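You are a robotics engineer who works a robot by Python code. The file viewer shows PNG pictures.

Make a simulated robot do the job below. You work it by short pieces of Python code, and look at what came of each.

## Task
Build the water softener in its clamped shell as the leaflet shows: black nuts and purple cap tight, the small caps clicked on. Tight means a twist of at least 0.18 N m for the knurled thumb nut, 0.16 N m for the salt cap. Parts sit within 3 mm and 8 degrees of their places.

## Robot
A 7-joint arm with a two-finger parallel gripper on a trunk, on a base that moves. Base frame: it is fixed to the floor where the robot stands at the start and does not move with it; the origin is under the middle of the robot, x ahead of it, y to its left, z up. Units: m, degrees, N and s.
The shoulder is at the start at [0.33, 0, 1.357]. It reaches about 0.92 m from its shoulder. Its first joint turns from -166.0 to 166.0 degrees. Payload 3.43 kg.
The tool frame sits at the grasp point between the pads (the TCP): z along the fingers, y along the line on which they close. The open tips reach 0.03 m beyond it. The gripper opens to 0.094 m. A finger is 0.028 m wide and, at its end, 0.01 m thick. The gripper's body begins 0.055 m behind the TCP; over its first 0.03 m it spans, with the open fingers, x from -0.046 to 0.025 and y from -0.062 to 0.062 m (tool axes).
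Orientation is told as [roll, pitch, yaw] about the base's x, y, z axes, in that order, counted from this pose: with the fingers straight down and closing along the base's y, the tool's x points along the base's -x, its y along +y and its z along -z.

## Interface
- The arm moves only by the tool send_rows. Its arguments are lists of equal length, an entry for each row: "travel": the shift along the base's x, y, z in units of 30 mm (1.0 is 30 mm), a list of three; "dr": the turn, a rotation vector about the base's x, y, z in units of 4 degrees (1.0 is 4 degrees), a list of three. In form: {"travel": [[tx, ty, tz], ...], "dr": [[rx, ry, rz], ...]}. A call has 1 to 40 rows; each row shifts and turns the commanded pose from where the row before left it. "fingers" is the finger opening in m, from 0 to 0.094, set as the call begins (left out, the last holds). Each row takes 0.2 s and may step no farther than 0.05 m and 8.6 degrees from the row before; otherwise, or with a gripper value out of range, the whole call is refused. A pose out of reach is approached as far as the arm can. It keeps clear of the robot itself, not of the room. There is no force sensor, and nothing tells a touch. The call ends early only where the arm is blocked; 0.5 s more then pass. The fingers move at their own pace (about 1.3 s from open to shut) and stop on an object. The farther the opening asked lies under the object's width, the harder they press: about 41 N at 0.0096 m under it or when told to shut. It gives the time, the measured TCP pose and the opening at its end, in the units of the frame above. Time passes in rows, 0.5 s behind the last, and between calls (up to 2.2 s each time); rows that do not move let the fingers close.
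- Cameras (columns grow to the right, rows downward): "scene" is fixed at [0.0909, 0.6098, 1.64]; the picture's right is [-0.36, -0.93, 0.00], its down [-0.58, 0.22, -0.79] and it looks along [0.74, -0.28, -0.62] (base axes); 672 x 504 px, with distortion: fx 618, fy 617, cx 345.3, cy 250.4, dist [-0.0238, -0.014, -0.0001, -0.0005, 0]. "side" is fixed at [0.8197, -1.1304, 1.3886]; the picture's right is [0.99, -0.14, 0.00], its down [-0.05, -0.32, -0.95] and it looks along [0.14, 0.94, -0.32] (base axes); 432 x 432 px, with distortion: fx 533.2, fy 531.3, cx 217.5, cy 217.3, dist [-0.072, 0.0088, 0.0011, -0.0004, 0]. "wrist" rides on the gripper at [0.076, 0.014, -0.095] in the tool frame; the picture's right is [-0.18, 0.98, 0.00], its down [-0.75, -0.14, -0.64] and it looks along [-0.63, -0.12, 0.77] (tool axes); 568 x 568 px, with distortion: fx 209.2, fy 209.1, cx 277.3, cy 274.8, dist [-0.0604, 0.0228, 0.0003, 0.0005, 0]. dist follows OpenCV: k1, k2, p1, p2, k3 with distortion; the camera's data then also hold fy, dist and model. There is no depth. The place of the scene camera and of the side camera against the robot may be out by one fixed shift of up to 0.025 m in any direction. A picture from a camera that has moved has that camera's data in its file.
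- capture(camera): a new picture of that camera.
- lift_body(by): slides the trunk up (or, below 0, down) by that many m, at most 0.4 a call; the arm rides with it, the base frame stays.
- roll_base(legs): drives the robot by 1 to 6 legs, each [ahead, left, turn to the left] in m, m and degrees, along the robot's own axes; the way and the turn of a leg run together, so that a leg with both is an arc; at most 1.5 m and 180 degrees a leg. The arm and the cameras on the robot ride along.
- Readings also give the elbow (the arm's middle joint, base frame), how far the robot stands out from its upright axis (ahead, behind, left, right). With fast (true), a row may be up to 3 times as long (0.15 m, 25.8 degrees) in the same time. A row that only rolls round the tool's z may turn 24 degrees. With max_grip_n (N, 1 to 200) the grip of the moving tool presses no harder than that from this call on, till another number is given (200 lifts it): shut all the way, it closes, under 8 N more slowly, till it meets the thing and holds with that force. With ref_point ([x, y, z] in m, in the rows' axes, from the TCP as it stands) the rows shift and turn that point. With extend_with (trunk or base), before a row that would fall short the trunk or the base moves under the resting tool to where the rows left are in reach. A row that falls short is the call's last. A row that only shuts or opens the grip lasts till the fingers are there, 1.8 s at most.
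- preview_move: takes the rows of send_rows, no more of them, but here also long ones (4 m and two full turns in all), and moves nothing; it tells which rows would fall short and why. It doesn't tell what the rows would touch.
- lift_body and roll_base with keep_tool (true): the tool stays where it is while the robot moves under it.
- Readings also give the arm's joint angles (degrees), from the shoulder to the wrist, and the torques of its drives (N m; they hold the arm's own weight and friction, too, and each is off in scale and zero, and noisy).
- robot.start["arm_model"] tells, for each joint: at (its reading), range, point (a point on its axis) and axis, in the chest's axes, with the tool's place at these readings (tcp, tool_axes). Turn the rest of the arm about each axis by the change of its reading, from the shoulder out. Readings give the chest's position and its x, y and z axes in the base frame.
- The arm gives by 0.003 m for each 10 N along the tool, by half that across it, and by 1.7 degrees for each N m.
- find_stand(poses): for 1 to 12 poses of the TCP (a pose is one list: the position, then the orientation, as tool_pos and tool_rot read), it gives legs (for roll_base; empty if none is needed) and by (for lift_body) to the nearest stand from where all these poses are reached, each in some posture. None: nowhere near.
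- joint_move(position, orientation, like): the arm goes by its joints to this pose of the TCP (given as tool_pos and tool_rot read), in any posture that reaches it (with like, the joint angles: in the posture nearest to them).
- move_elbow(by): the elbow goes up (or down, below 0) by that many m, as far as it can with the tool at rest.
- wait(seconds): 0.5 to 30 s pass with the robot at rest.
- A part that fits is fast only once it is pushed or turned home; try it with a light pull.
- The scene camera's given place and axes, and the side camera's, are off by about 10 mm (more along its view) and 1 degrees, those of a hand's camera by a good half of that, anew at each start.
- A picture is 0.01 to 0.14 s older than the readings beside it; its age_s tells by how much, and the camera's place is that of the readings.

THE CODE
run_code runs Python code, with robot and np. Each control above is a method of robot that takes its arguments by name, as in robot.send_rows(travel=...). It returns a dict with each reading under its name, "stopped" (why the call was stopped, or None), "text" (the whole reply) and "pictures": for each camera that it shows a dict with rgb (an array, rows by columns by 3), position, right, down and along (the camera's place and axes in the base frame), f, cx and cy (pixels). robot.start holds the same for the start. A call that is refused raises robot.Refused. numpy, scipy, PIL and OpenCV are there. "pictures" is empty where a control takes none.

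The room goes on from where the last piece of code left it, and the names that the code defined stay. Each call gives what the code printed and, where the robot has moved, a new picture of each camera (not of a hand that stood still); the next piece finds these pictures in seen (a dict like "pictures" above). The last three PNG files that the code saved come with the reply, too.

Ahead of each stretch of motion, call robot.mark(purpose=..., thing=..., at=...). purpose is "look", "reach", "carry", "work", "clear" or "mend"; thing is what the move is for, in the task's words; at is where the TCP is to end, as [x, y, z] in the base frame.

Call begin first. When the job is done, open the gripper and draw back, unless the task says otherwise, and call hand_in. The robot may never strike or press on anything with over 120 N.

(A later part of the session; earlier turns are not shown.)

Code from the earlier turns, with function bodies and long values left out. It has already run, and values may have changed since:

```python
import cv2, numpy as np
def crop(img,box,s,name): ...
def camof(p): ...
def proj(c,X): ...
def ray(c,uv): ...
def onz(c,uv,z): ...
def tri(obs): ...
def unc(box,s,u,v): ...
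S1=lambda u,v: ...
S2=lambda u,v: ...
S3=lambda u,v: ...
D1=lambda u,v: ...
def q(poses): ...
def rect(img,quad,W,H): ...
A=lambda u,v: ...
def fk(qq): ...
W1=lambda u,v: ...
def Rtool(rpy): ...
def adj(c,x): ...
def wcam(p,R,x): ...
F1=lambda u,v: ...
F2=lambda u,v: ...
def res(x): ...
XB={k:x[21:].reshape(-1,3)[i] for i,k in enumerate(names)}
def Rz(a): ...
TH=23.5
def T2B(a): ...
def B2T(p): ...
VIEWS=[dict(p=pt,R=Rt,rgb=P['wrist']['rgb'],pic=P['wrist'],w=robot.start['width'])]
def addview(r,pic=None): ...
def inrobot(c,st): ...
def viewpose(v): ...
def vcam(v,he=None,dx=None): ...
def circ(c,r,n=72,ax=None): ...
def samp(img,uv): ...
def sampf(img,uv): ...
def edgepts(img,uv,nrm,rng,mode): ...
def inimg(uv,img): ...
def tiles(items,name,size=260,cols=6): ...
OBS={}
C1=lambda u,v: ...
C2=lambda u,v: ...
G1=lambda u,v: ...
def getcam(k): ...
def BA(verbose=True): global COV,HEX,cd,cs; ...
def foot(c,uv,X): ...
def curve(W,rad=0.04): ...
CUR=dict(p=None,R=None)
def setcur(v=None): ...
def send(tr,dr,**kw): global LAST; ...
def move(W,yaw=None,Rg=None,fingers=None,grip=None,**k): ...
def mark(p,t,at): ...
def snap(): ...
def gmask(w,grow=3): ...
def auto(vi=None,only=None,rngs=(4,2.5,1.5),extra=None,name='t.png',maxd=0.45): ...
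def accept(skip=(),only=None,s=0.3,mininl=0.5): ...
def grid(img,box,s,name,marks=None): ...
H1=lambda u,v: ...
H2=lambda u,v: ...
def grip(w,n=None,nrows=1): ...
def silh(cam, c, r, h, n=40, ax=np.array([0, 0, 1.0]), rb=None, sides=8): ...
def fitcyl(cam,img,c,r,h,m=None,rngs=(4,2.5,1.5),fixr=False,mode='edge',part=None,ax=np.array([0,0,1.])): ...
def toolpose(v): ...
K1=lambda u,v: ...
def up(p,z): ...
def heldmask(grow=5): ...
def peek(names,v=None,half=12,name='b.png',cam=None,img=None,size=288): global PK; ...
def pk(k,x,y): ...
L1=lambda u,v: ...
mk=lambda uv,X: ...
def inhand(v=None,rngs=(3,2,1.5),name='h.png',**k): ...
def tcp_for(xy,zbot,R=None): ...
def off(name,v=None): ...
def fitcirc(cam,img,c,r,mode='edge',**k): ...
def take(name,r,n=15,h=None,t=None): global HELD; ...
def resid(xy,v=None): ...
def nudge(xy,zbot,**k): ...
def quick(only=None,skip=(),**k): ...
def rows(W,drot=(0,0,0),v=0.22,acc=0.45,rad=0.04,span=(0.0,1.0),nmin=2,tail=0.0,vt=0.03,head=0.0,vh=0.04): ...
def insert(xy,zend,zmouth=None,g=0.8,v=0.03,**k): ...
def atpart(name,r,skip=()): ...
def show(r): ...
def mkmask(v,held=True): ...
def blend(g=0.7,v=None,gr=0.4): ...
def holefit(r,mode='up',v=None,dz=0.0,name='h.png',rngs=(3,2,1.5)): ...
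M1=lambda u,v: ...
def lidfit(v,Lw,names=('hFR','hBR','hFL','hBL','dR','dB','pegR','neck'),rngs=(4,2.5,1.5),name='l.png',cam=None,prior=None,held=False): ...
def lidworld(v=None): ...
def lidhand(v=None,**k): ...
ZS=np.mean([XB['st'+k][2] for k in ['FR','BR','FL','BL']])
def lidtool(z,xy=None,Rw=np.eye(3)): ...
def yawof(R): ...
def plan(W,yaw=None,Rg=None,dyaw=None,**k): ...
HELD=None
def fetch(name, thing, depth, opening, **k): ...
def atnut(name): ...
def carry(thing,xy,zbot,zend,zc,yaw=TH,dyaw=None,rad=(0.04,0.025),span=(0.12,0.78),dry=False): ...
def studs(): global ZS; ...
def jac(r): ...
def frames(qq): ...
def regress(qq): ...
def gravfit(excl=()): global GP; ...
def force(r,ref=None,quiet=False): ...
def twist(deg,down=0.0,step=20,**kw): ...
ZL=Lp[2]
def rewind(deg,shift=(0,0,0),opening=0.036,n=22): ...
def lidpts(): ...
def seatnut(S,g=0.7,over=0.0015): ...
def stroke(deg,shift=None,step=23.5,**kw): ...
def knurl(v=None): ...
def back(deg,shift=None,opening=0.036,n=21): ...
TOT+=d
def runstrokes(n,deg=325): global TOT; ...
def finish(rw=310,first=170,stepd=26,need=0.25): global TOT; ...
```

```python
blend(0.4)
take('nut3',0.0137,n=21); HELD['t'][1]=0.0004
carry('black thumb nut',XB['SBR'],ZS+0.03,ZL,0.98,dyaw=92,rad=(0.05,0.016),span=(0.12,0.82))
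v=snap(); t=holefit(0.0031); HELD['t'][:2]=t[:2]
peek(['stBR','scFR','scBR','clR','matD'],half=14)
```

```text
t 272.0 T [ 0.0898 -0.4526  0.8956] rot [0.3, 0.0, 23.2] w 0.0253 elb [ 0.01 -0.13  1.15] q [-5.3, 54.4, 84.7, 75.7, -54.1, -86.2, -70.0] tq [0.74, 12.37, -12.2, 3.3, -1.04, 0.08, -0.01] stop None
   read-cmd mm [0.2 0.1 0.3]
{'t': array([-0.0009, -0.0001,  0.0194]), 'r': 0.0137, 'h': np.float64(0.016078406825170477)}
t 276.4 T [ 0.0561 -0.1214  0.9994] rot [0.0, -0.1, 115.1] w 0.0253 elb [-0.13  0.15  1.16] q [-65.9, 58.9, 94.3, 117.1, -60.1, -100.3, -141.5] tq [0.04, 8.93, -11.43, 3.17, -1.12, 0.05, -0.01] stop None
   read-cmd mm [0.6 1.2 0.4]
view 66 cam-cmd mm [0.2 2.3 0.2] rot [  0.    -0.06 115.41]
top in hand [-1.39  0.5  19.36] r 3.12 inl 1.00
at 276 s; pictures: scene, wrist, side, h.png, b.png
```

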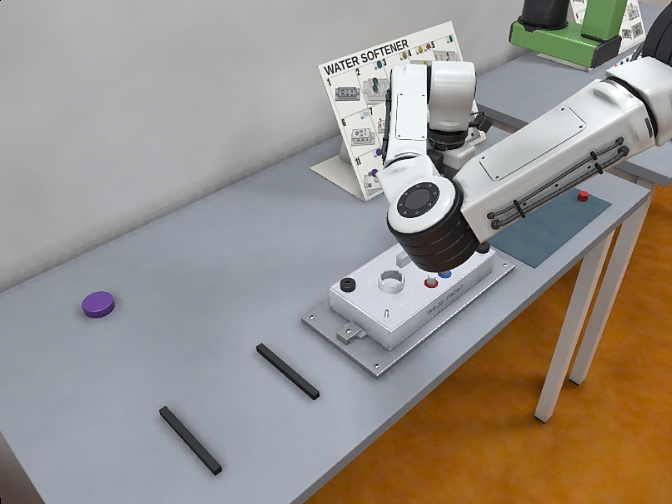

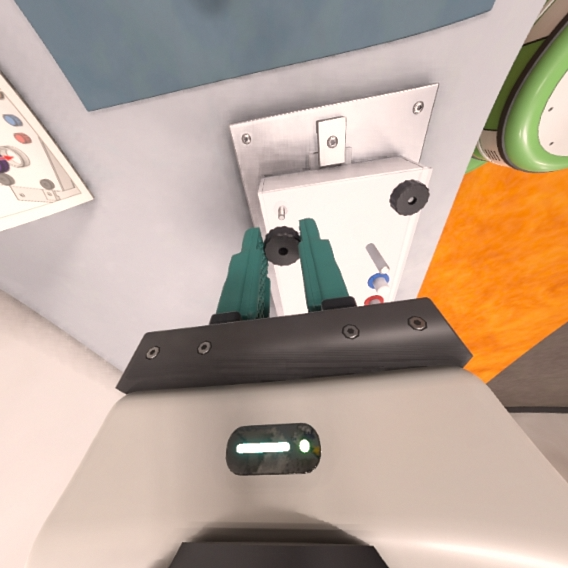

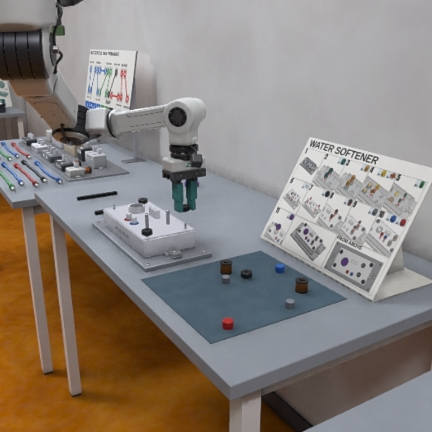

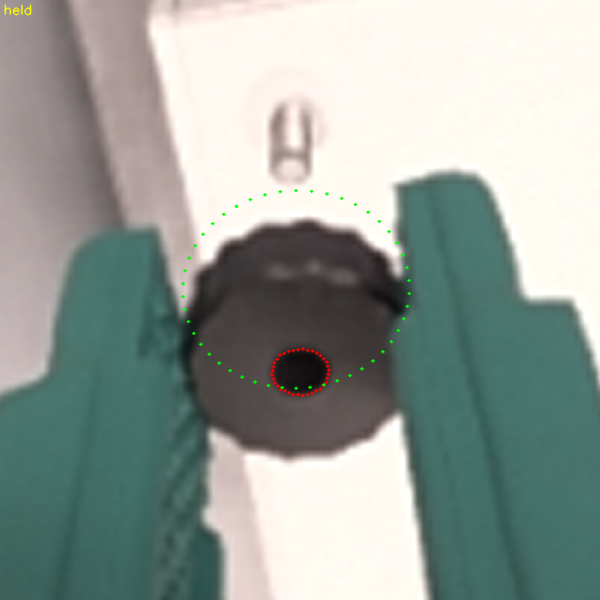

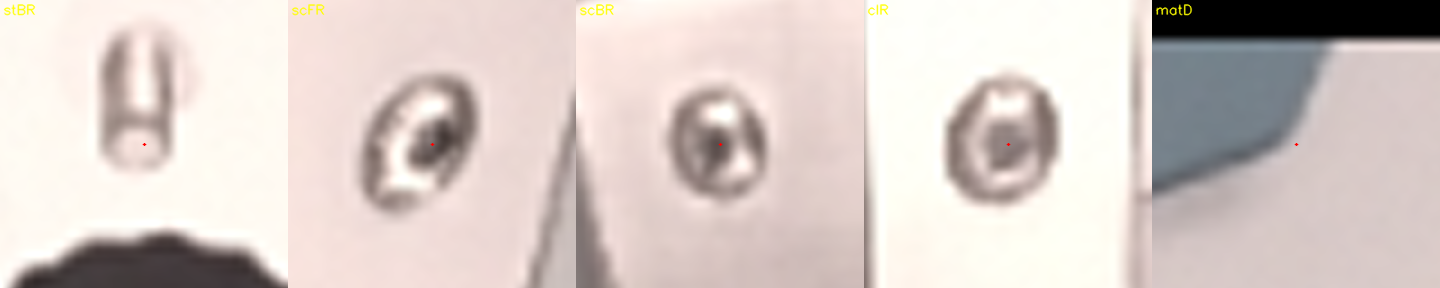

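```python
vi=len(VIEWS)-1
for k,a in dict(stBR=(136,147),scFR=(430,144),scBR=(715,147),clR=(1005,145),matD=(1287,143)).items(): OBS[(vi,k)]=(pk(k,*a),0.35)
BA(0); studs(); off('SBR'); print(v['dx']*1000)
def startnut(S,F):
    global TOT
    ecc=(CUR['R']@(HELD['t']-[0,0.0004,0]))@Rz(TH); sh=np.r_[ecc[:2]-(F@Rz(TH))[:2]*0.00015,0]
    print('shift',sh*1000); mark('work','black thumb nut',CUR['p'])
    d=160-LAST['joint angles'][6]+8
    F,T=stroke(d,shift=sh); TOT=d; v=snap(); holefit(0.0031,name='a.png'); print('total',TOT)
F=seatnut(XB['SBR'],over=0.002)
gap=LAST['tool_pos'][2]-HELD['t'][2]-HELD['h']-ZL
if gap<0.0068 and F[2]<-2: startnut(XB['SBR'],F)
```

```text
part bottom - SBR mm [ 0.56  2.5  30.01]
[-0.3128 -0.1677 -0.1782 -0.2942  0.1815 -0.8701]
t 278.2 T [ 0.0556 -0.1241  0.9603] rot [0.0, -0.1, 115.1] w 0.0253 elb [-0.14  0.14  1.15] q [-66.9, 56.7, 98.6, 114.1, -56.2, -96.3, -139.8] tq [-0.07, 8.17, -9.85, 3.23, -0.58, 0.07, -0.06] stop None
   read-cmd mm [ 0.9 -1.2  2.5]
   hand pushes with N (a,l,z) [ 0.4 -0.1 -6.5]  twist -0.01
gap by reading 4.5
view 67 cam-cmd mm [0.5 0.2 2.8] rot [ -0.01   0.01 115.39]
top in hand [-1.38  0.49 19.36] r 3.12 inl 1.00
shift [-0.2011  1.4069  0.    ]
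t 281.5 T [ 0.0563 -0.1234  0.9599] rot [-0.2, 0.3, 167.8] w 0.0252 elb [-0.05  0.15  1.31] q [-53.9, 85.3, 119.2, 112.3, -73.0, -65.1, 151.9] tq [-0.54, 10.55, -8.01, 1.82, -1.59, -0.69, 0.01] stop None
   read-cmd mm [ 2.1 -1.4  2.1]
   hand pushes with N (a,l,z) [-5.9  1.1 -6. ]  twist 0.06
view 68 cam-cmd mm [0.5 1.2 2.4] rot [ -0.19   0.41 167.96]
top in hand [-1.31  0.43 19.36] r 3.12 inl 1.00
total 307.8
at 281 s; pictures: scene, wrist, side, h.png, a.png
```

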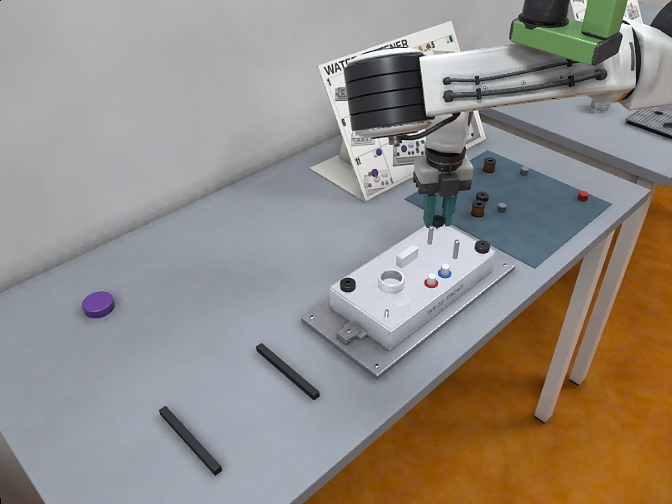

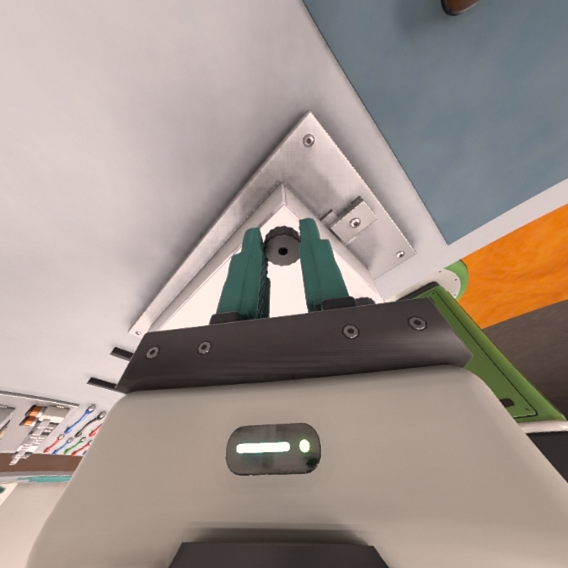

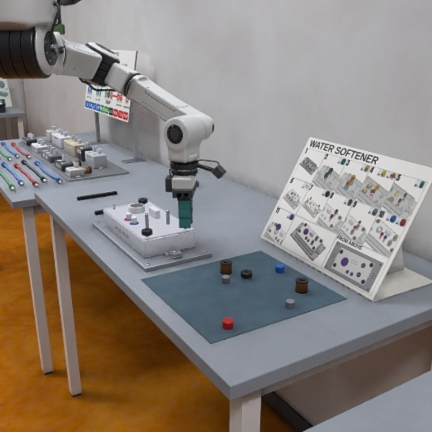

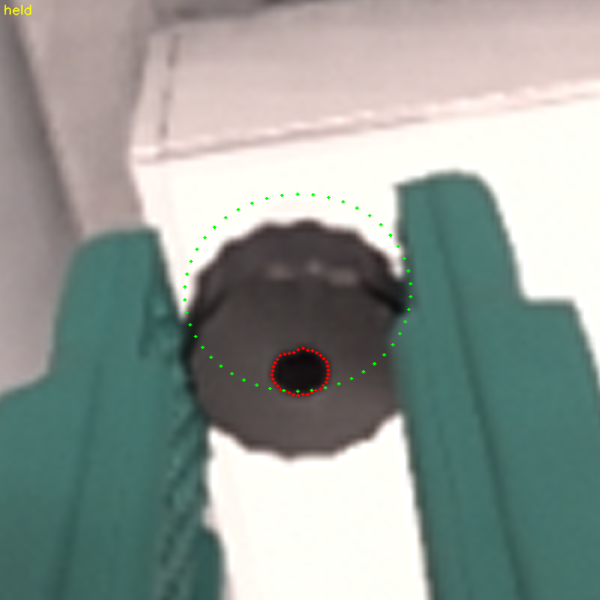

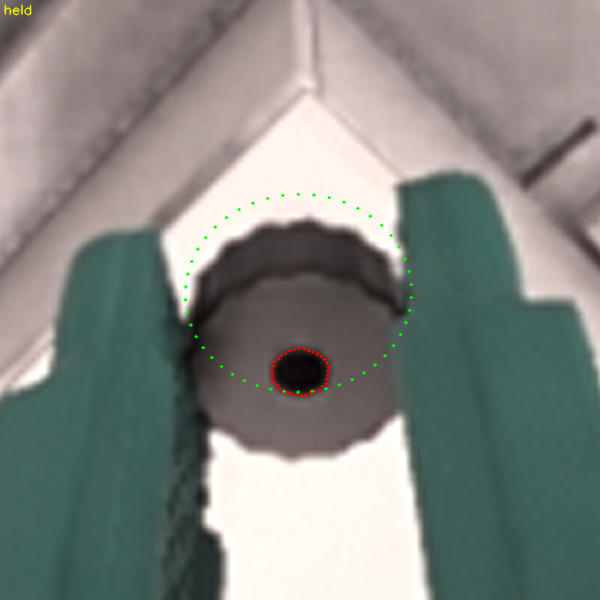

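```python
runstrokes(3)
```

```text
t 282.2 T [ 0.0551 -0.1232  0.9585] rot [-0.2, -0.2, 167.9] w 0.0363 elb [-0.05  0.15  1.31] q [-53.7, 85.3, 119.4, 112.2, -73.1, -65.3, 152.0] tq [-0.06, 12.52, -11.86, 1.62, -1.11, -0.1, -0.05] stop None
   read-cmd mm [ 0.9 -1.7  0.7]
t 285.4 T [ 0.0544 -0.1225  0.9578] rot [0.2, -0.1, 129.8] w 0.0363 elb [-0.17  0.12  1.11] q [-70.0, 47.3, 93.5, 114.6, -49.2, -104.1, -147.2] tq [0.33, 8.82, -10.38, 4.38, -1.03, -0.08, -0.09] stop None
   read-cmd mm [-0.  -1.3  0. ]
   hand pushes with N (a,l,z) [-0.1  0.4  0.2]  twist -0.04
t 286.6 T [ 0.0552 -0.1219  0.9573] rot [0.2, -0.1, 129.9] w 0.0252 elb [-0.16  0.12  1.1 ] q [-69.9, 47.3, 93.4, 114.6, -49.2, -104.2, -147.3] tq [0.95, 7.46, -9.06, 4.91, -1.52, -0.12, -0.09] stop None
   read-cmd mm [ 0.5 -0.5 -0.5]
   hand pushes with N (a,l,z) [-2.2 -1.7 -1.2]  twist -0.04
t 290.4 T [ 0.0549 -0.1231  0.9557] rot [-0.2, -0.3, 164.6] w 0.0252 elb [-0.05  0.15  1.31] q [-53.4, 86.0, 119.5, 112.2, -73.9, -65.0, 155.1] tq [-0.49, 13.15, -14.63, 1.73, -1.28, -0.07, -0.14] stop None
   read-cmd mm [ 0.7 -1.7 -2.1]
   hand pushes with N (a,l,z) [0.4 0.5 6.5]  twist -0.09
t 291.6 T [ 0.0545 -0.1212  0.9574] rot [-0.1, -0.3, 164.7] w 0.0359 elb [-0.05  0.15  1.31] q [-53.4, 86.1, 119.4, 112.3, -74.1, -65.1, 155.2] tq [0.23, 11.39, -12.26, 1.28, -1.09, -0.05, -0.08] stop None
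   read-cmd mm [-0.5 -0.1 -0.4]
t 294.9 T [ 0.054  -0.1213  0.9571] rot [0.1, -0.1, 129.7] w 0.0359 elb [-0.17  0.12  1.1 ] q [-69.9, 47.2, 93.2, 114.7, -49.1, -104.6, -147.1] tq [-0.1, 8.69, -10.59, 4.2, -1.27, -0.09, 0.04] stop None
   read-cmd mm [-0.9 -0.4 -0.7]
   hand pushes with N (a,l,z) [-0.6  0.   0.9]  twist 0.09
t 295.9 T [ 0.0548 -0.1226  0.9564] rot [0.0, -0.3, 129.8] w 0.025 elb [-0.17  0.12  1.1 ] q [-69.9, 47.2, 93.2, 114.7, -49.0, -104.5, -147.1] tq [0.11, 8.1, -10.1, 5.03, -1.03, 0.01, -0.11] stop None
   read-cmd mm [ 0.4 -1.3 -1.4]
   hand pushes with N (a,l,z) [ 0.  -0.1  0.3]  twist -0.06
t 299.6 T [ 0.0555 -0.1218  0.9569] rot [0.0, -0.4, 164.8] w 0.025 elb [-0.05  0.15  1.31] q [-53.7, 85.5, 119.2, 112.2, -73.8, -65.5, 155.2] tq [-0.29, 13.06, -15.32, 2.28, -1.3, -0.06, -0.1] stop None
   read-cmd mm [ 0.7 -0.3 -0.9]
   hand pushes with N (a,l,z) [0.5 0.4 7.7]  twist -0.05
t 301.2 T [ 0.055  -0.1224  0.9587] rot [0.0, -0.4, 164.9] w 0.0363 elb [-0.05  0.15  1.31] q [-53.6, 85.6, 119.1, 112.3, -73.9, -65.6, 155.1] tq [0.94, 11.91, -12.49, 2.06, -0.99, 0.04, -0.11] stop None
   read-cmd mm [ 0.5 -1.   0.9]
t 304.4 T [ 0.0548 -0.1221  0.9586] rot [0.1, -0.3, 129.7] w 0.0363 elb [-0.17  0.11  1.1 ] q [-70.1, 46.4, 92.7, 114.8, -48.4, -105.2, -146.6] tq [0.09, 7.69, -10.67, 4.5, -1.12, 0.02, -0.12] stop None
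   read-cmd mm [ 0.2 -0.8  0.8]
   hand pushes with N (a,l,z) [ 0.  -0.2  0.5]  twist -0.07
t 305.6 T [ 0.0552 -0.1218  0.959 ] rot [0.1, -0.3, 129.7] w 0.0252 elb [-0.17  0.11  1.1 ] q [-70.1, 46.4, 92.6, 114.8, -48.5, -105.3, -146.5] tq [0.24, 7.75, -9.29, 4.9, -1.26, 0.04, -0.21] stop None
   read-cmd mm [ 0.4 -0.4  1.2]
   hand pushes with N (a,l,z) [-0.7 -1.1 -0.7]  twist -0.16
t 308.9 T [ 0.055  -0.1215  0.9571] rot [-0.2, -0.4, 164.8] w 0.0252 elb [-0.05  0.15  1.31] q [-54.0, 84.5, 118.9, 112.0, -72.9, -66.2, 155.4] tq [1.83, 11.83, -13.1, 2.84, -1.62, 0.11, -0.02] stop None
   read-cmd mm [ 0.1 -0.2 -0.7]
   hand pushes with N (a,l,z) [-1.8 -1.7  2.7]  twist 0.03
view 69 cam-cmd mm [-1.2  0.8 -0.1] rot [ -0.12  -0.4  165.01]
top in hand [-0.6   0.55 19.36] r 1.87 inl 0.68
total 1282.8
at 309 s; pictures: scene, wrist, side, a.png
```

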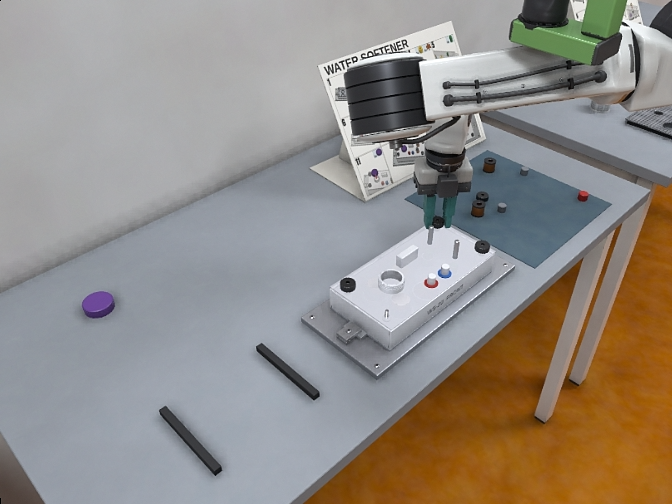

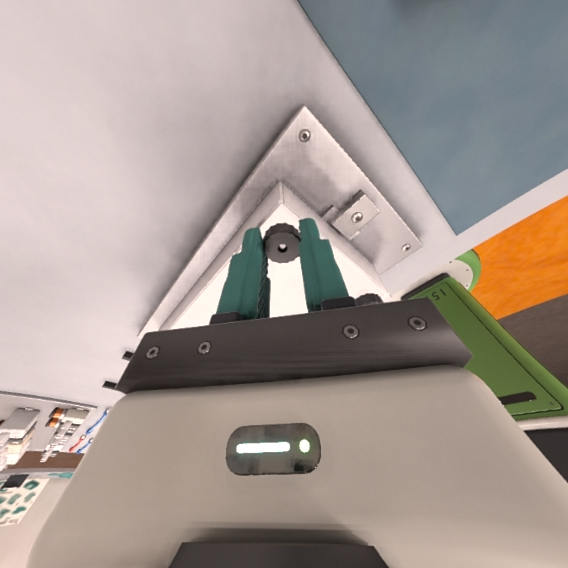

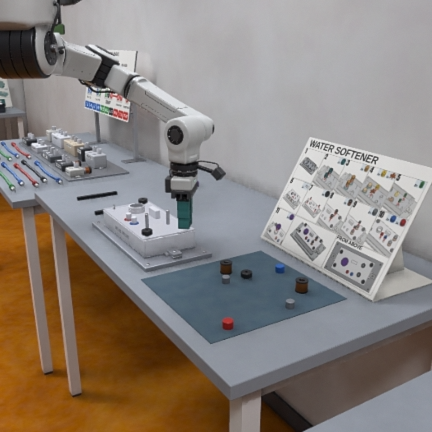

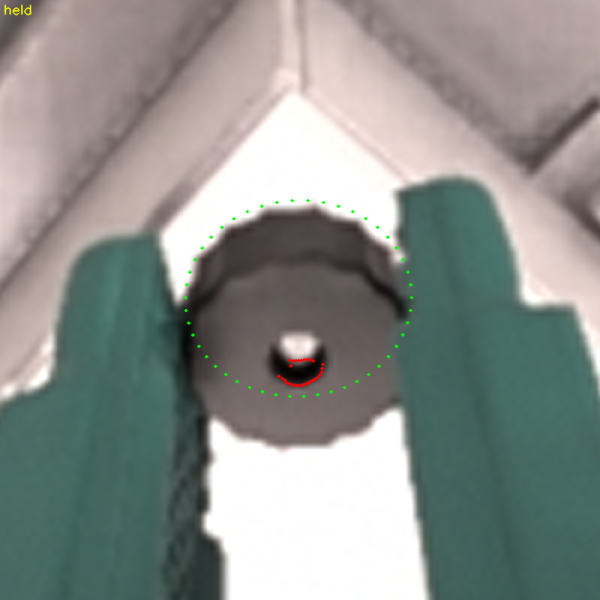

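```python
CUR_Z=CUR['p'][2]
def finish(rw=300,first=150,stepd=26,need=0.25,shift=None):
    global TOT
    back(rw,shift); used=first; v0=snap(); F,T=stroke(first); TOT+=first
    while T<need and used+stepd<=rw+6:
        F,T=stroke(stepd,step=14); used+=stepd; TOT+=stepd
    v=snap(); print('total',TOT,'twist',T)
    tiles([('start',v0['rgb'],np.array([282.5,243]),26,[]),('end',v['rgb'],np.array([282.5,243]),26,[])],'a.png',size=420)
    return T
T=finish(rw=280,first=156,shift=(0,0,-0.0012))
```

```text
t 309.7 T [ 0.0555 -0.1225  0.9574] rot [-0.1, -0.3, 164.5] w 0.0362 elb [-0.05  0.15  1.3 ] q [-53.9, 84.6, 118.8, 112.0, -73.0, -66.2, 155.6] tq [0.06, 11.56, -12.11, 1.98, -1.1, 0.02, -0.11] stop None
   read-cmd mm [ 1.  -0.9 -0.4]
t 312.9 T [ 0.0554 -0.1217  0.957 ] rot [0.0, -0.3, 84.9] w 0.0362 elb [-0.15  0.13  1.13] q [-68.6, 52.7, 96.6, 114.5, -52.9, -99.7, -106.5] tq [1.1, 8.04, -11.71, 3.68, -1.09, -0.08, -0.07] stop None
   read-cmd mm [ 0.6 -0.2  0.4]
   hand pushes with N (a,l,z) [-0.3  0.  -0.8]  twist -0.02
t 314.0 T [ 0.0545 -0.1217  0.9574] rot [0.0, -0.4, 84.8] w 0.0255 elb [-0.15  0.13  1.13] q [-68.6, 52.6, 96.6, 114.5, -52.9, -99.7, -106.3] tq [-1.71, 9.33, -9.62, 3.96, -1.1, -0.59, -0.06] stop None
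   read-cmd mm [-0.2 -0.6  0.8]
   hand pushes with N (a,l,z) [-2.4  2.  -1.7]  twist -0.01
view 70 cam-cmd mm [ 1.1 -0.   0.8] rot [-0.1  -0.22 84.84]
t 315.8 T [ 0.0547 -0.122   0.9569] rot [-0.2, -0.4, -71.2] w 0.0254 elb [-0.07  0.16  1.27] q [-58.0, 78.8, 113.9, 112.3, -70.0, -72.7, 34.7] tq [-0.21, 10.93, -12.42, 2.36, -0.84, 0.05, -0.01] stop None
   read-cmd mm [ 0.1 -0.8  0.3]
   hand pushes with N (a,l,z) [ 0.6 -0.  -1.7]  twist 0.04
t 316.6 T [ 0.0547 -0.1223  0.9569] rot [0.0, -0.2, -97.0] w 0.0254 elb [-0.06  0.16  1.29] q [-55.9, 81.9, 116.7, 112.0, -71.6, -69.0, 58.8] tq [1.95, 10.8, -11.7, 3.0, -1.76, 0.05, 0.36] stop None
   read-cmd mm [ 0.2 -1.   0.3]
   hand pushes with N (a,l,z) [-2.9 -2.  -0.1]  twist 0.41
view 71 cam-cmd mm [-2.1 -0.3 -0.3] rot [ -0.1   -0.17 -96.8 ]
total 1464.8 twist 0.40935293615342344
at 317 s; pictures: scene, wrist, side, a.png
```

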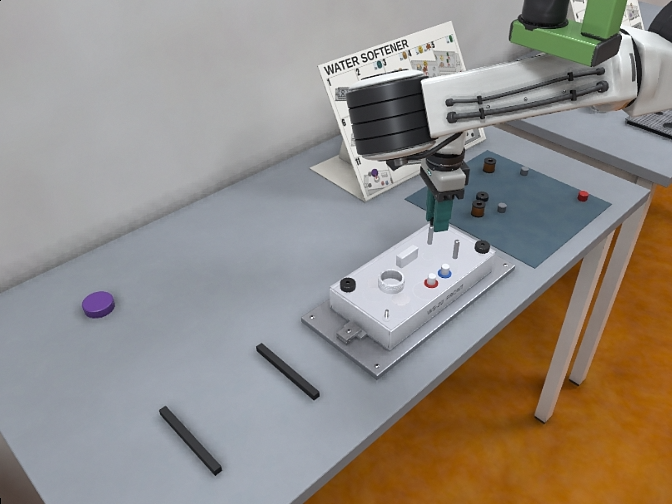

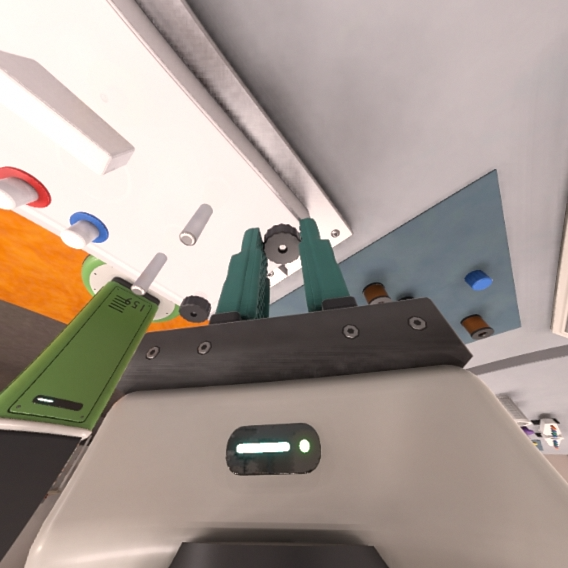

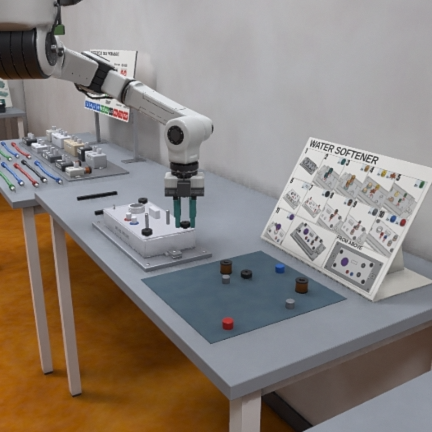

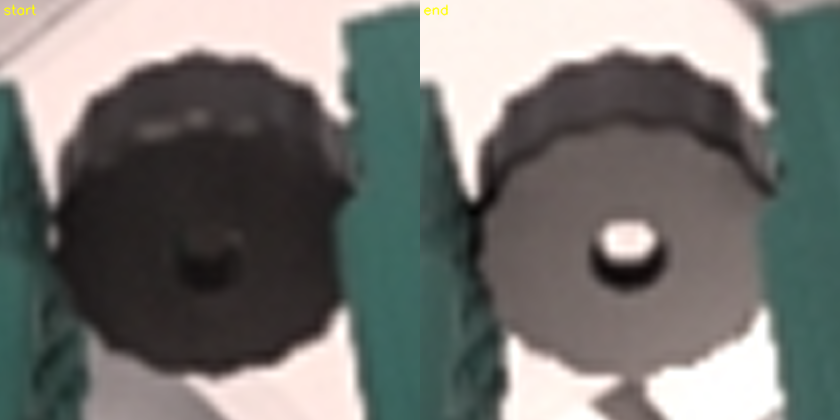

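```python
v=fetch('nut4','black thumb nut',0.0105,0.036,rel=0.036,relthing='black thumb nut',zc=1.005,yaw=0,span=(0.08,0.75))
atnut('nut4')
```

```text
t 317.4 T [ 0.0547 -0.1228  0.9578] rot [-0.1, -0.2, -97.2] w 0.0354 elb [-0.06  0.16  1.29] q [-55.8, 81.9, 116.7, 112.2, -71.6, -69.1, 58.8] tq [-0.27, 12.42, -12.47, 1.89, -1.18, 0.0, 0.02] stop None
   read-cmd mm [ 0.4 -1.5  1.2]
t 322.0 T [ 0.0938 -0.3377  0.8963] rot [-0.1, -0.2, 0.2] w 0.0354 elb [ 0.02 -0.03  1.18] q [-24.0, 63.3, 102.5, 89.1, -62.9, -78.2, -47.7] tq [0.39, 11.53, -13.05, 2.87, -1.11, -0.03, -0.05] stop None
   read-cmd mm [ 0.3 -1.6  0.8]
view 72 cam-cmd mm [-0.2 -1.3  1.3] rot [-0.08 -0.1   0.27]
coil1 r14.2 d[0.4 0.3] i0.96; nut4 r3.1 d[ 0.5 -0. ] i1.00; grey1 r9.0 d[0.1 0.3] i0.89; grey2 r9.1 d[ 0.2 -1.2] i0.65; 
true-cmd T mm [-0.8  -1.36  0.93] map in tool [-0.18  1.61 20.38]
at 322 s; pictures: scene, wrist, side, t.png, a.png
```

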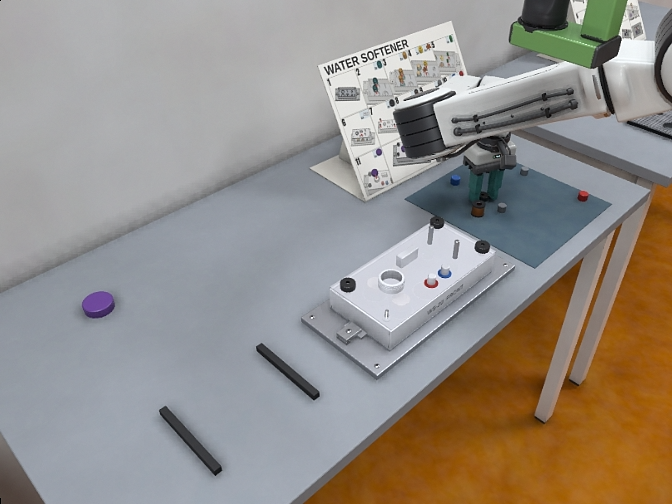

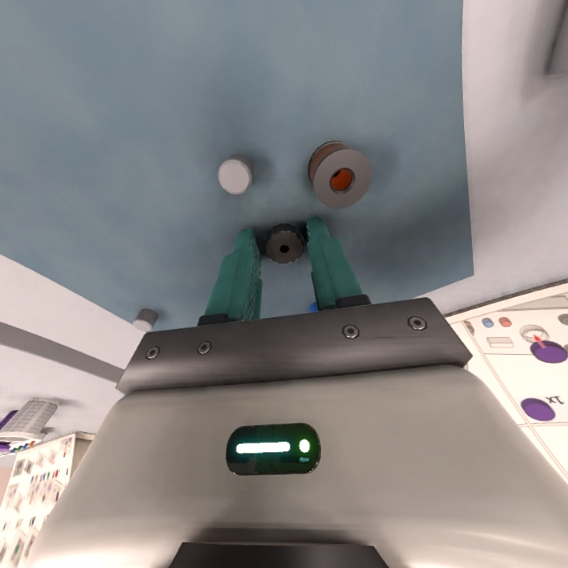

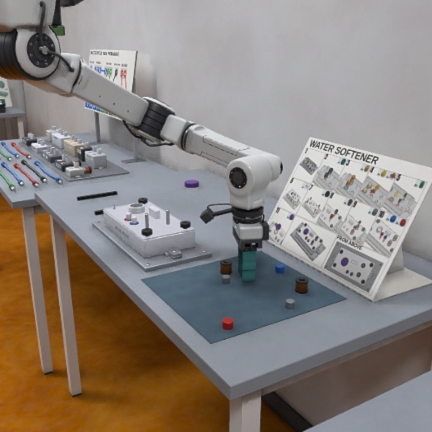

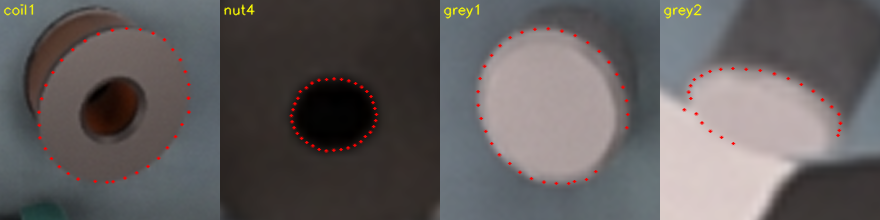

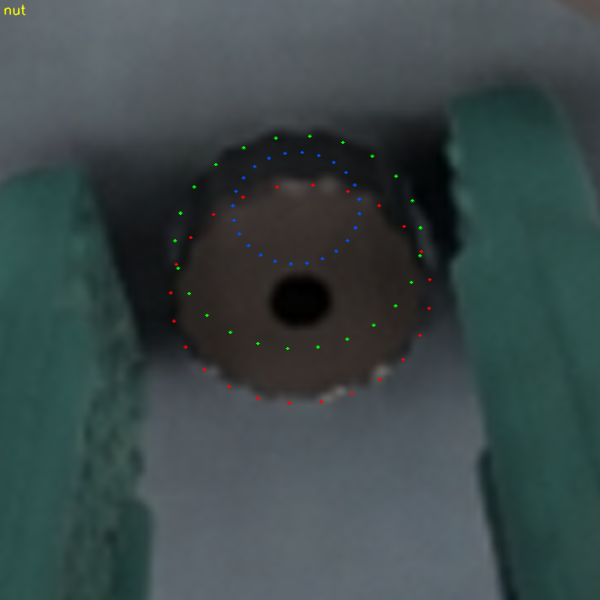

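```python
blend(0.5)
take('nut4',0.0137,n=21); HELD['t'][1]=0.0004
tr,dr=carry('black thumb nut',XB['SFL'],ZS+0.03,ZL,0.987,dyaw=135,rad=(0.05,0.02),span=(0.12,0.85),dry=True)
pv=robot.preview_move(travel=tr+[[0,0,-1.3]]+[[0,0,0]]*3,dr=dr+[[0,0,0]]+[[0,0,-23]]*3)['text']; print(len(tr),pv)
if 'every row' in pv:
    carry('black thumb nut',XB['SFL'],ZS+0.03,ZL,0.987,dyaw=135,rad=(0.05,0.02),span=(0.12,0.85))
    v=snap(); t=holefit(0.0031); HELD['t'][:2]=t[:2]
    peek(['stFL','scFL','scBL','clL','stBL'],half=14)
```

```text
t 323.3 T [ 0.0931 -0.3363  0.8951] rot [-0.1, -0.1, 0.1] w 0.0261 elb [ 0.02 -0.02  1.18] q [-24.1, 63.2, 102.5, 89.1, -62.9, -78.2, -47.6] tq [0.08, 12.18, -13.06, 3.0, -0.99, 0.0, 0.06] stop None
   read-cmd mm [-0.8  0.2 -0.9]
{'t': array([-0.0002, -0.0001,  0.0204]), 'r': 0.0137, 'h': np.float64(0.016308222847978282)}
28 every row is in reach
t 329.2 T [-0.039   0.1229  0.9995] rot [0.0, 0.0, 135.2] w 0.0261 elb [-0.36  0.21  1.21] q [-106.8, 67.5, 99.5, 115.6, -65.7, -91.6, -122.0] tq [-0.51, 10.52, -12.31, 3.24, -1.07, 0.09, -0.01] stop None
   read-cmd mm [ 0.4  0.3 -0.7]
view 73 cam-cmd mm [ 0.7  2.6 -0.2] rot [  0.06   0.02 135.18]
top in hand [-1.47  0.51 20.38] r 3.12 inl 1.00
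at 329 s; pictures: scene, wrist, side, h.png, b.png
```

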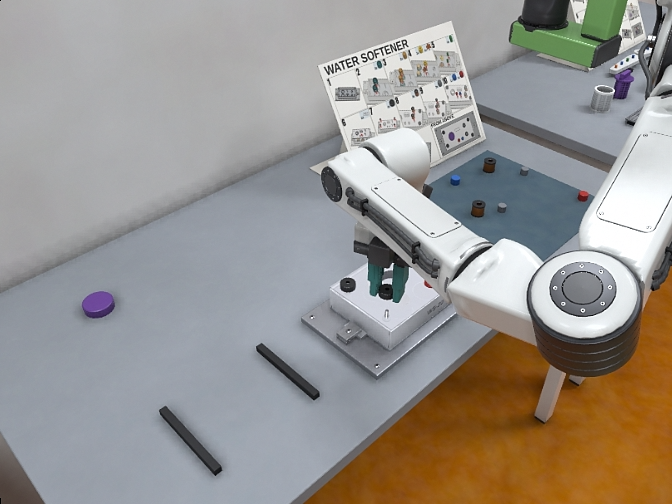

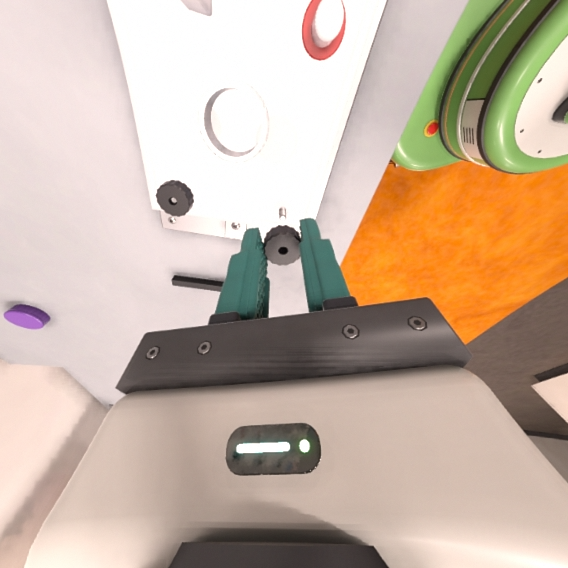

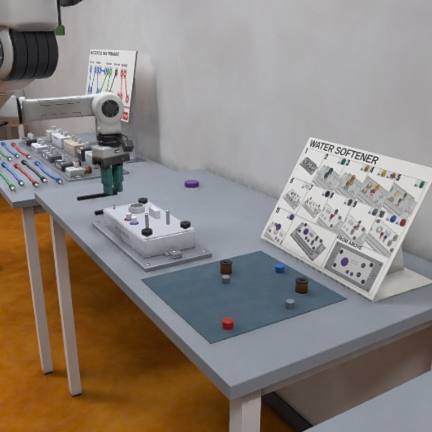

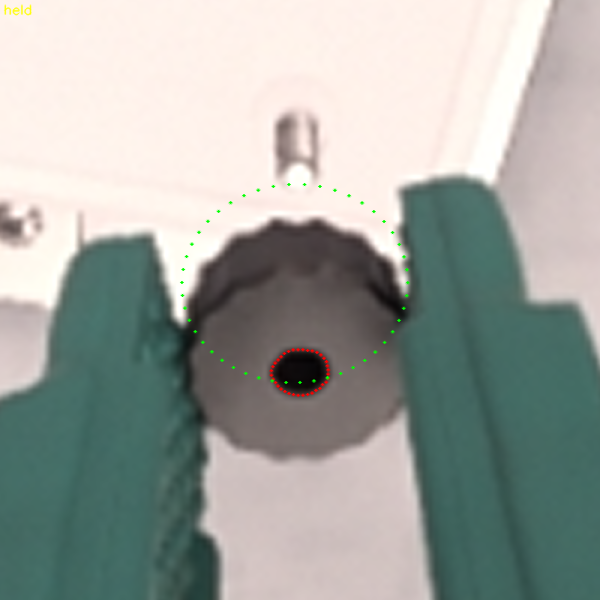

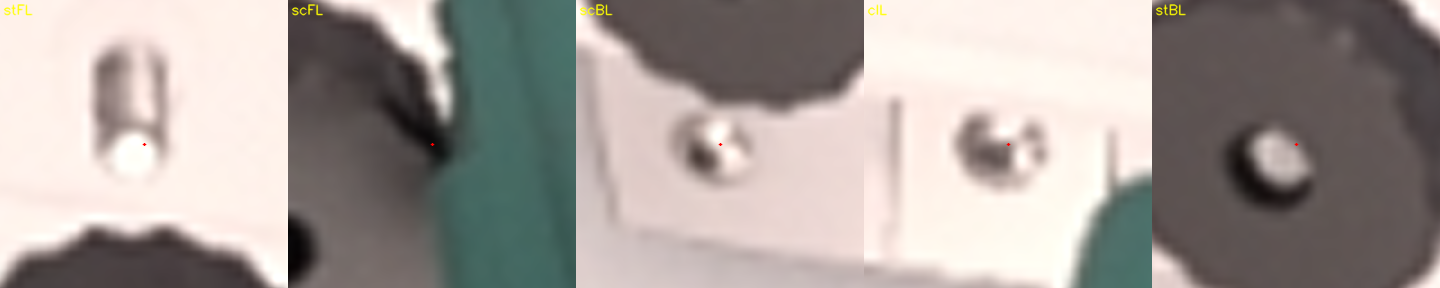

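```python
vi=len(VIEWS)-1
for k,a in dict(stFL=(133,157),scBL=(703,155),clL=(994,155),stBL=(1281,155)).items(): OBS[(vi,k)]=(pk(k,*a),0.35)
BA(0); studs()
HELD['t'][2]=0.0197; t=holefit(0.0031,name=None); HELD['t'][:2]=t[:2]
off('SFL'); print(v['dx']*1000)
F=seatnut(XB['SFL'],over=0.002)
gap=LAST['tool_pos'][2]-HELD['t'][2]-HELD['h']-ZL
if gap<0.0068 and F[2]<-2: startnut(XB['SFL'],F)
```

```text
top in hand [-1.04  0.64 19.7 ] r 3.11 inl 1.00
part bottom - SFL mm [ 0.38  2.05 29.73]
[-0.3453 -0.813  -0.7388 -1.9158  1.2957  0.5857]
t 331.1 T [-0.0387  0.1213  0.9614] rot [0.1, 0.0, 135.1] w 0.0261 elb [-0.36  0.2   1.19] q [-107.5, 64.4, 103.1, 112.8, -61.5, -88.8, -120.3] tq [0.37, 9.18, -10.89, 2.64, -0.7, 0.3, 0.01] stop None
   read-cmd mm [ 0.6 -0.7  3. ]
   hand pushes with N (a,l,z) [ 1.4 -0.2 -6.2]  twist 0.06
gap by reading 5.0
view 74 cam-cmd mm [-1.3  1.   1.5] rot [  0.15   0.04 135.14]
top in hand [-0.93  0.5  19.7 ] r 3.12 inl 1.00
shift [-0.8168  0.9106  0.    ]
t 334.2 T [-0.04    0.1218  0.9586] rot [0.0, -0.1, -153.2] w 0.0261 elb [-0.29  0.25  1.33] q [-94.6, 89.5, 122.4, 111.4, -76.5, -60.3, 155.9] tq [-1.46, 11.74, -8.55, 1.29, -0.63, -0.57, 0.04] stop None
   read-cmd mm [ 0.3 -1.2  0.2]
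   hand pushes with N (a,l,z) [-3.2  0.1 -7. ]  twist 0.09
view 75 cam-cmd mm [-0.6  1.4  0.4] rot [   0.06    0.18 -153.  ]
top in hand [-1.54  0.5  19.7 ] r 2.57 inl 0.76
total 288.3
at 334 s; pictures: scene, wrist, side, h.png, a.png
```

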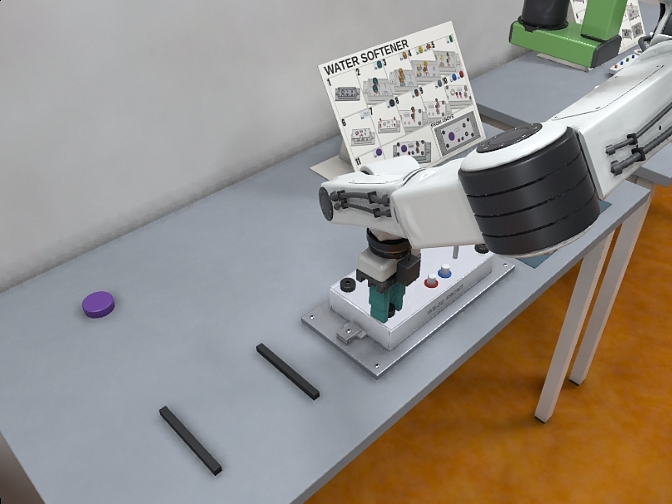

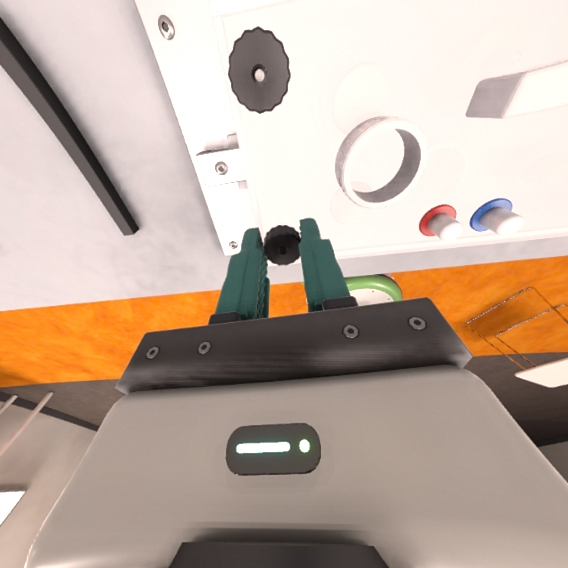

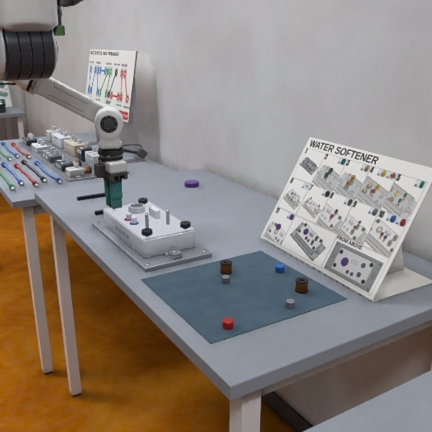

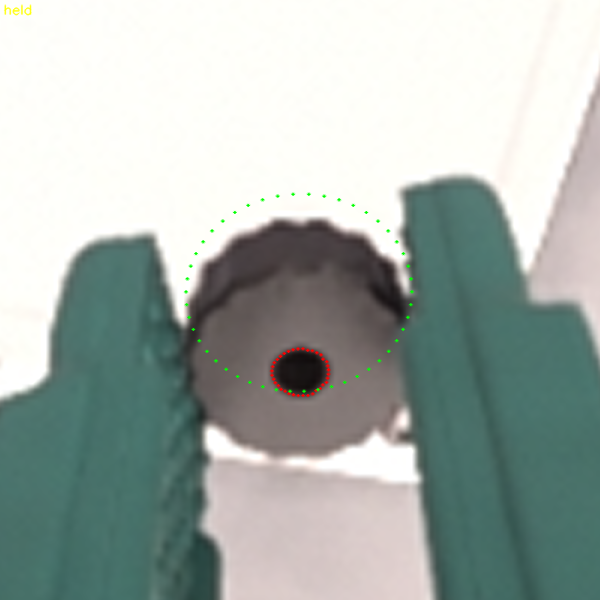

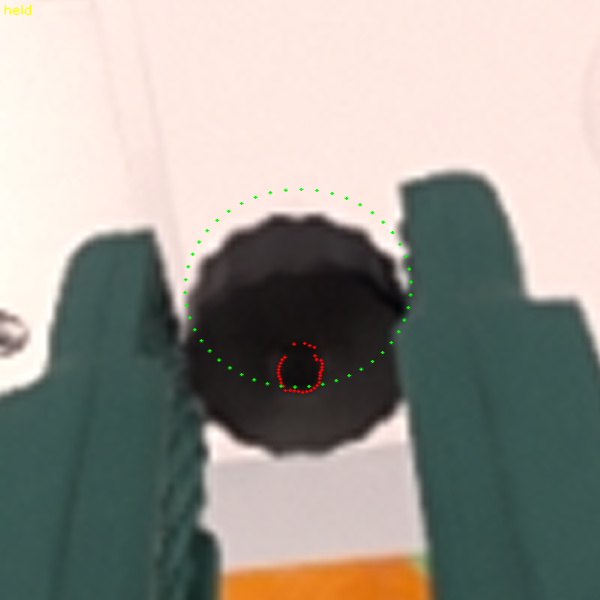

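```python
runstrokes(3)
if not LAST['stopped'] and TOT>1200: T=finish(rw=290,first=1439-TOT,shift=(0,0,-0.0012))
```

```text
t 334.9 T [-0.0397  0.121   0.9587] rot [0.0, -0.1, -153.3] w 0.0358 elb [-0.29  0.25  1.33] q [-94.8, 89.4, 122.5, 111.5, -76.2, -60.2, 156.0] tq [0.81, 12.44, -12.51, 1.29, -1.02, 0.02, -0.09] stop None
   read-cmd mm [ 0.9 -1.9  0.3]
t 338.2 T [-0.0393  0.1226  0.9594] rot [0.0, -0.2, 169.1] w 0.0358 elb [-0.37  0.14  1.11] q [-112.6, 48.4, 93.2, 113.9, -50.0, -103.5, -143.2] tq [0.53, 8.2, -10.76, 4.19, -1.1, 0.02, -0.04] stop None
   read-cmd mm [ 0.6 -0.2  1. ]
   hand pushes with N (a,l,z) [ 0.2 -0.3 -0.4]  twist 0.01
t 340.0 T [-0.0396  0.1225  0.959 ] rot [0.0, -0.2, 169.1] w 0.0261 elb [-0.37  0.15  1.11] q [-112.7, 48.3, 93.2, 113.9, -49.9, -103.6, -143.2] tq [0.28, 8.78, -12.06, 4.57, -1.34, 0.09, -0.08] stop None
   read-cmd mm [ 0.4 -0.5  0.6]
   hand pushes with N (a,l,z) [0.5 0.  3.5]  twist -0.03
t 343.9 T [-0.0399  0.1221  0.9563] rot [-0.1, -0.4, -156.1] w 0.0261 elb [-0.3   0.25  1.33] q [-95.2, 88.0, 121.8, 111.1, -75.4, -61.8, 159.2] tq [1.83, 12.87, -16.68, 3.22, -1.72, 0.35, -0.17] stop None
   read-cmd mm [ 0.3 -0.9 -2.1]
   hand pushes with N (a,l,z) [ 1.6 -1.8 10.3]  twist -0.12
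t 345.5 T [-0.0403  0.1223  0.9583] rot [0.0, -0.4, -156.2] w 0.0362 elb [-0.3   0.25  1.33] q [-95.2, 88.1, 121.7, 111.2, -75.4, -61.8, 159.2] tq [-0.29, 12.26, -12.15, 1.29, -0.95, 0.04, -0.15] stop None
   read-cmd mm [-0.2 -0.9 -0.1]
t 348.8 T [-0.0407  0.1228  0.9589] rot [0.0, -0.1, 168.8] w 0.0362 elb [-0.36  0.14  1.11] q [-112.9, 48.2, 93.1, 114.1, -50.0, -103.7, -142.9] tq [-0.16, 8.62, -10.84, 4.38, -1.24, 0.06, -0.12] stop None
   read-cmd mm [-0.7 -0.6  0.5]
   hand pushes with N (a,l,z) [ 0.2 -0.3  1. ]  twist -0.07
t 350.1 T [-0.0404  0.1231  0.9586] rot [0.0, -0.2, 168.8] w 0.0262 elb [-0.36  0.14  1.11] q [-112.8, 48.2, 93.0, 114.0, -50.0, -103.7, -142.9] tq [0.3, 9.01, -11.82, 5.01, -1.2, 0.1, -0.08] stop None
   read-cmd mm [-0.6 -0.2  0.2]
   hand pushes with N (a,l,z) [0.5 0.5 3.7]  twist -0.03
t 353.4 T [-0.0397  0.1226  0.9582] rot [0.0, -0.4, -156.3] w 0.0262 elb [-0.29  0.25  1.33] q [-94.4, 89.3, 122.8, 111.1, -76.4, -60.3, 159.1] tq [0.67, 12.97, -15.28, 0.96, -1.09, 0.35, -0.01] stop None
   read-cmd mm [ 0.2 -0.4 -0.2]
   hand pushes with N (a,l,z) [2.3 0.7 5.6]  twist 0.04
t 354.4 T [-0.0399  0.1223  0.9597] rot [-0.2, -0.1, -156.3] w 0.0364 elb [-0.29  0.25  1.33] q [-94.5, 89.5, 122.6, 111.5, -75.9, -60.3, 158.6] tq [0.45, 11.89, -12.2, 1.53, -1.04, 0.02, -0.12] stop None
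   read-cmd mm [ 0.2 -0.7  1.3]
t 357.7 T [-0.0387  0.1231  0.9585] rot [-0.1, -0.1, 168.7] w 0.0364 elb [-0.37  0.15  1.11] q [-112.6, 48.2, 93.0, 113.8, -49.9, -103.6, -142.9] tq [0.81, 7.77, -11.1, 4.45, -1.26, -0.15, -0.19] stop None
   read-cmd mm [1.  0.5 0.1]
   hand pushes with N (a,l,z) [-0.6 -0.8  0.6]  twist -0.14
t 359.4 T [-0.0403  0.1221  0.9586] rot [-0.1, -0.1, 168.8] w 0.026 elb [-0.37  0.15  1.11] q [-112.7, 48.1, 93.1, 113.9, -49.8, -103.7, -143.0] tq [0.3, 8.24, -11.12, 4.28, -0.98, 0.13, -0.12] stop None
   read-cmd mm [-0.1 -1.1  0.2]
   hand pushes with N (a,l,z) [0.7 0.5 0.1]  twist -0.07
t 363.2 T [-0.0399  0.1222  0.9584] rot [-0.1, 0.1, -156.5] w 0.026 elb [-0.29  0.25  1.34] q [-94.5, 89.6, 122.9, 111.4, -76.3, -59.8, 159.0] tq [-1.26, 14.26, -13.28, 0.98, -0.75, -0.39, -0.19] stop None
   read-cmd mm [ 0.2 -0.9  0. ]
   hand pushes with N (a,l,z) [-1.1  2.5  4.5]  twist -0.14
view 76 cam-cmd mm [-1.7  1.6 -0.2] rot [  -0.15    0.01 -156.37]
top in hand [-0.86  0.47 19.7 ] r 1.94 inl 0.82
total 1263.3
t 364.6 T [-0.0393  0.1229  0.9594] rot [-0.1, 0.0, -155.9] w 0.036 elb [-0.29  0.25  1.33] q [-94.5, 89.7, 122.7, 111.4, -76.5, -59.9, 158.6] tq [0.31, 11.36, -12.13, 1.25, -0.96, 0.08, -0.02] stop None
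   read-cmd mm [ 0.5 -0.   1. ]
t 367.7 T [-0.0399  0.1213  0.9587] rot [0.0, 0.0, 134.2] w 0.036 elb [-0.37  0.15  1.11] q [-112.7, 48.8, 93.7, 114.0, -50.4, -102.8, -108.9] tq [-0.38, 7.75, -10.5, 4.45, -1.03, 0.14, -0.1] stop None
   read-cmd mm [ 0.6 -1.7  1.5]
   hand pushes with N (a,l,z) [ 0.6 -0.  -0.9]  twist -0.05
t 368.7 T [-0.0398  0.1215  0.9583] rot [0.0, -0.1, 133.8] w 0.0258 elb [-0.37  0.15  1.12] q [-112.7, 48.9, 93.8, 113.8, -50.4, -102.6, -108.5] tq [0.78, 8.19, -10.95, 3.68, -0.98, 0.08, -0.07] stop None
   read-cmd mm [ 0.6 -1.4  1.1]
   hand pushes with N (a,l,z) [ 0.4  0.2 -1.6]  twist -0.02
view 77 cam-cmd mm [0.1 0.4 0.7] rot [ -0.1    0.02 133.98]
t 370.8 T [-0.0385  0.1234  0.957 ] rot [-0.3, -0.4, -42.0] w 0.0258 elb [-0.33  0.24  1.27] q [-101.0, 79.1, 114.0, 111.3, -70.7, -72.3, 49.5] tq [0.75, 11.9, -14.04, 2.41, -1.31, 0.13, 0.01] stop None
   read-cmd mm [ 1.   0.8 -0.2]
   hand pushes with N (a,l,z) [ 0.7 -0.2  3.3]  twist 0.06
t 371.5 T [-0.0385  0.1233  0.9571] rot [-0.1, -0.3, -67.9] w 0.0261 elb [-0.32  0.24  1.29] q [-99.3, 81.9, 116.2, 111.3, -72.2, -69.2, 74.1] tq [0.28, 11.78, -13.55, 2.3, -1.13, 0.1, 0.15] stop None
   read-cmd mm [ 1.1  0.7 -0.1]
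   hand pushes with N (a,l,z) [ 0.6 -0.1  1.8]  twist 0.2
t 372.6 T [-0.0384  0.1235  0.9573] rot [-0.1, -0.3, -93.5] w 0.0251 elb [-0.31  0.25  1.31] q [-97.4, 84.7, 118.8, 111.1, -73.6, -65.6, 98.2] tq [0.98, 11.99, -11.79, 2.84, -1.53, -0.32, 0.33] stop None
   read-cmd mm [1.1 0.9 0.1]
   hand pushes with N (a,l,z) [-2.2 -2.1  1.4]  twist 0.38
view 78 cam-cmd mm [-1.3 -0.4 -0.1] rot [ -0.13  -0.17 -93.32]
total 1491.0 twist 0.3809723614481484
at 373 s; pictures: scene, wrist, side, a.png
```

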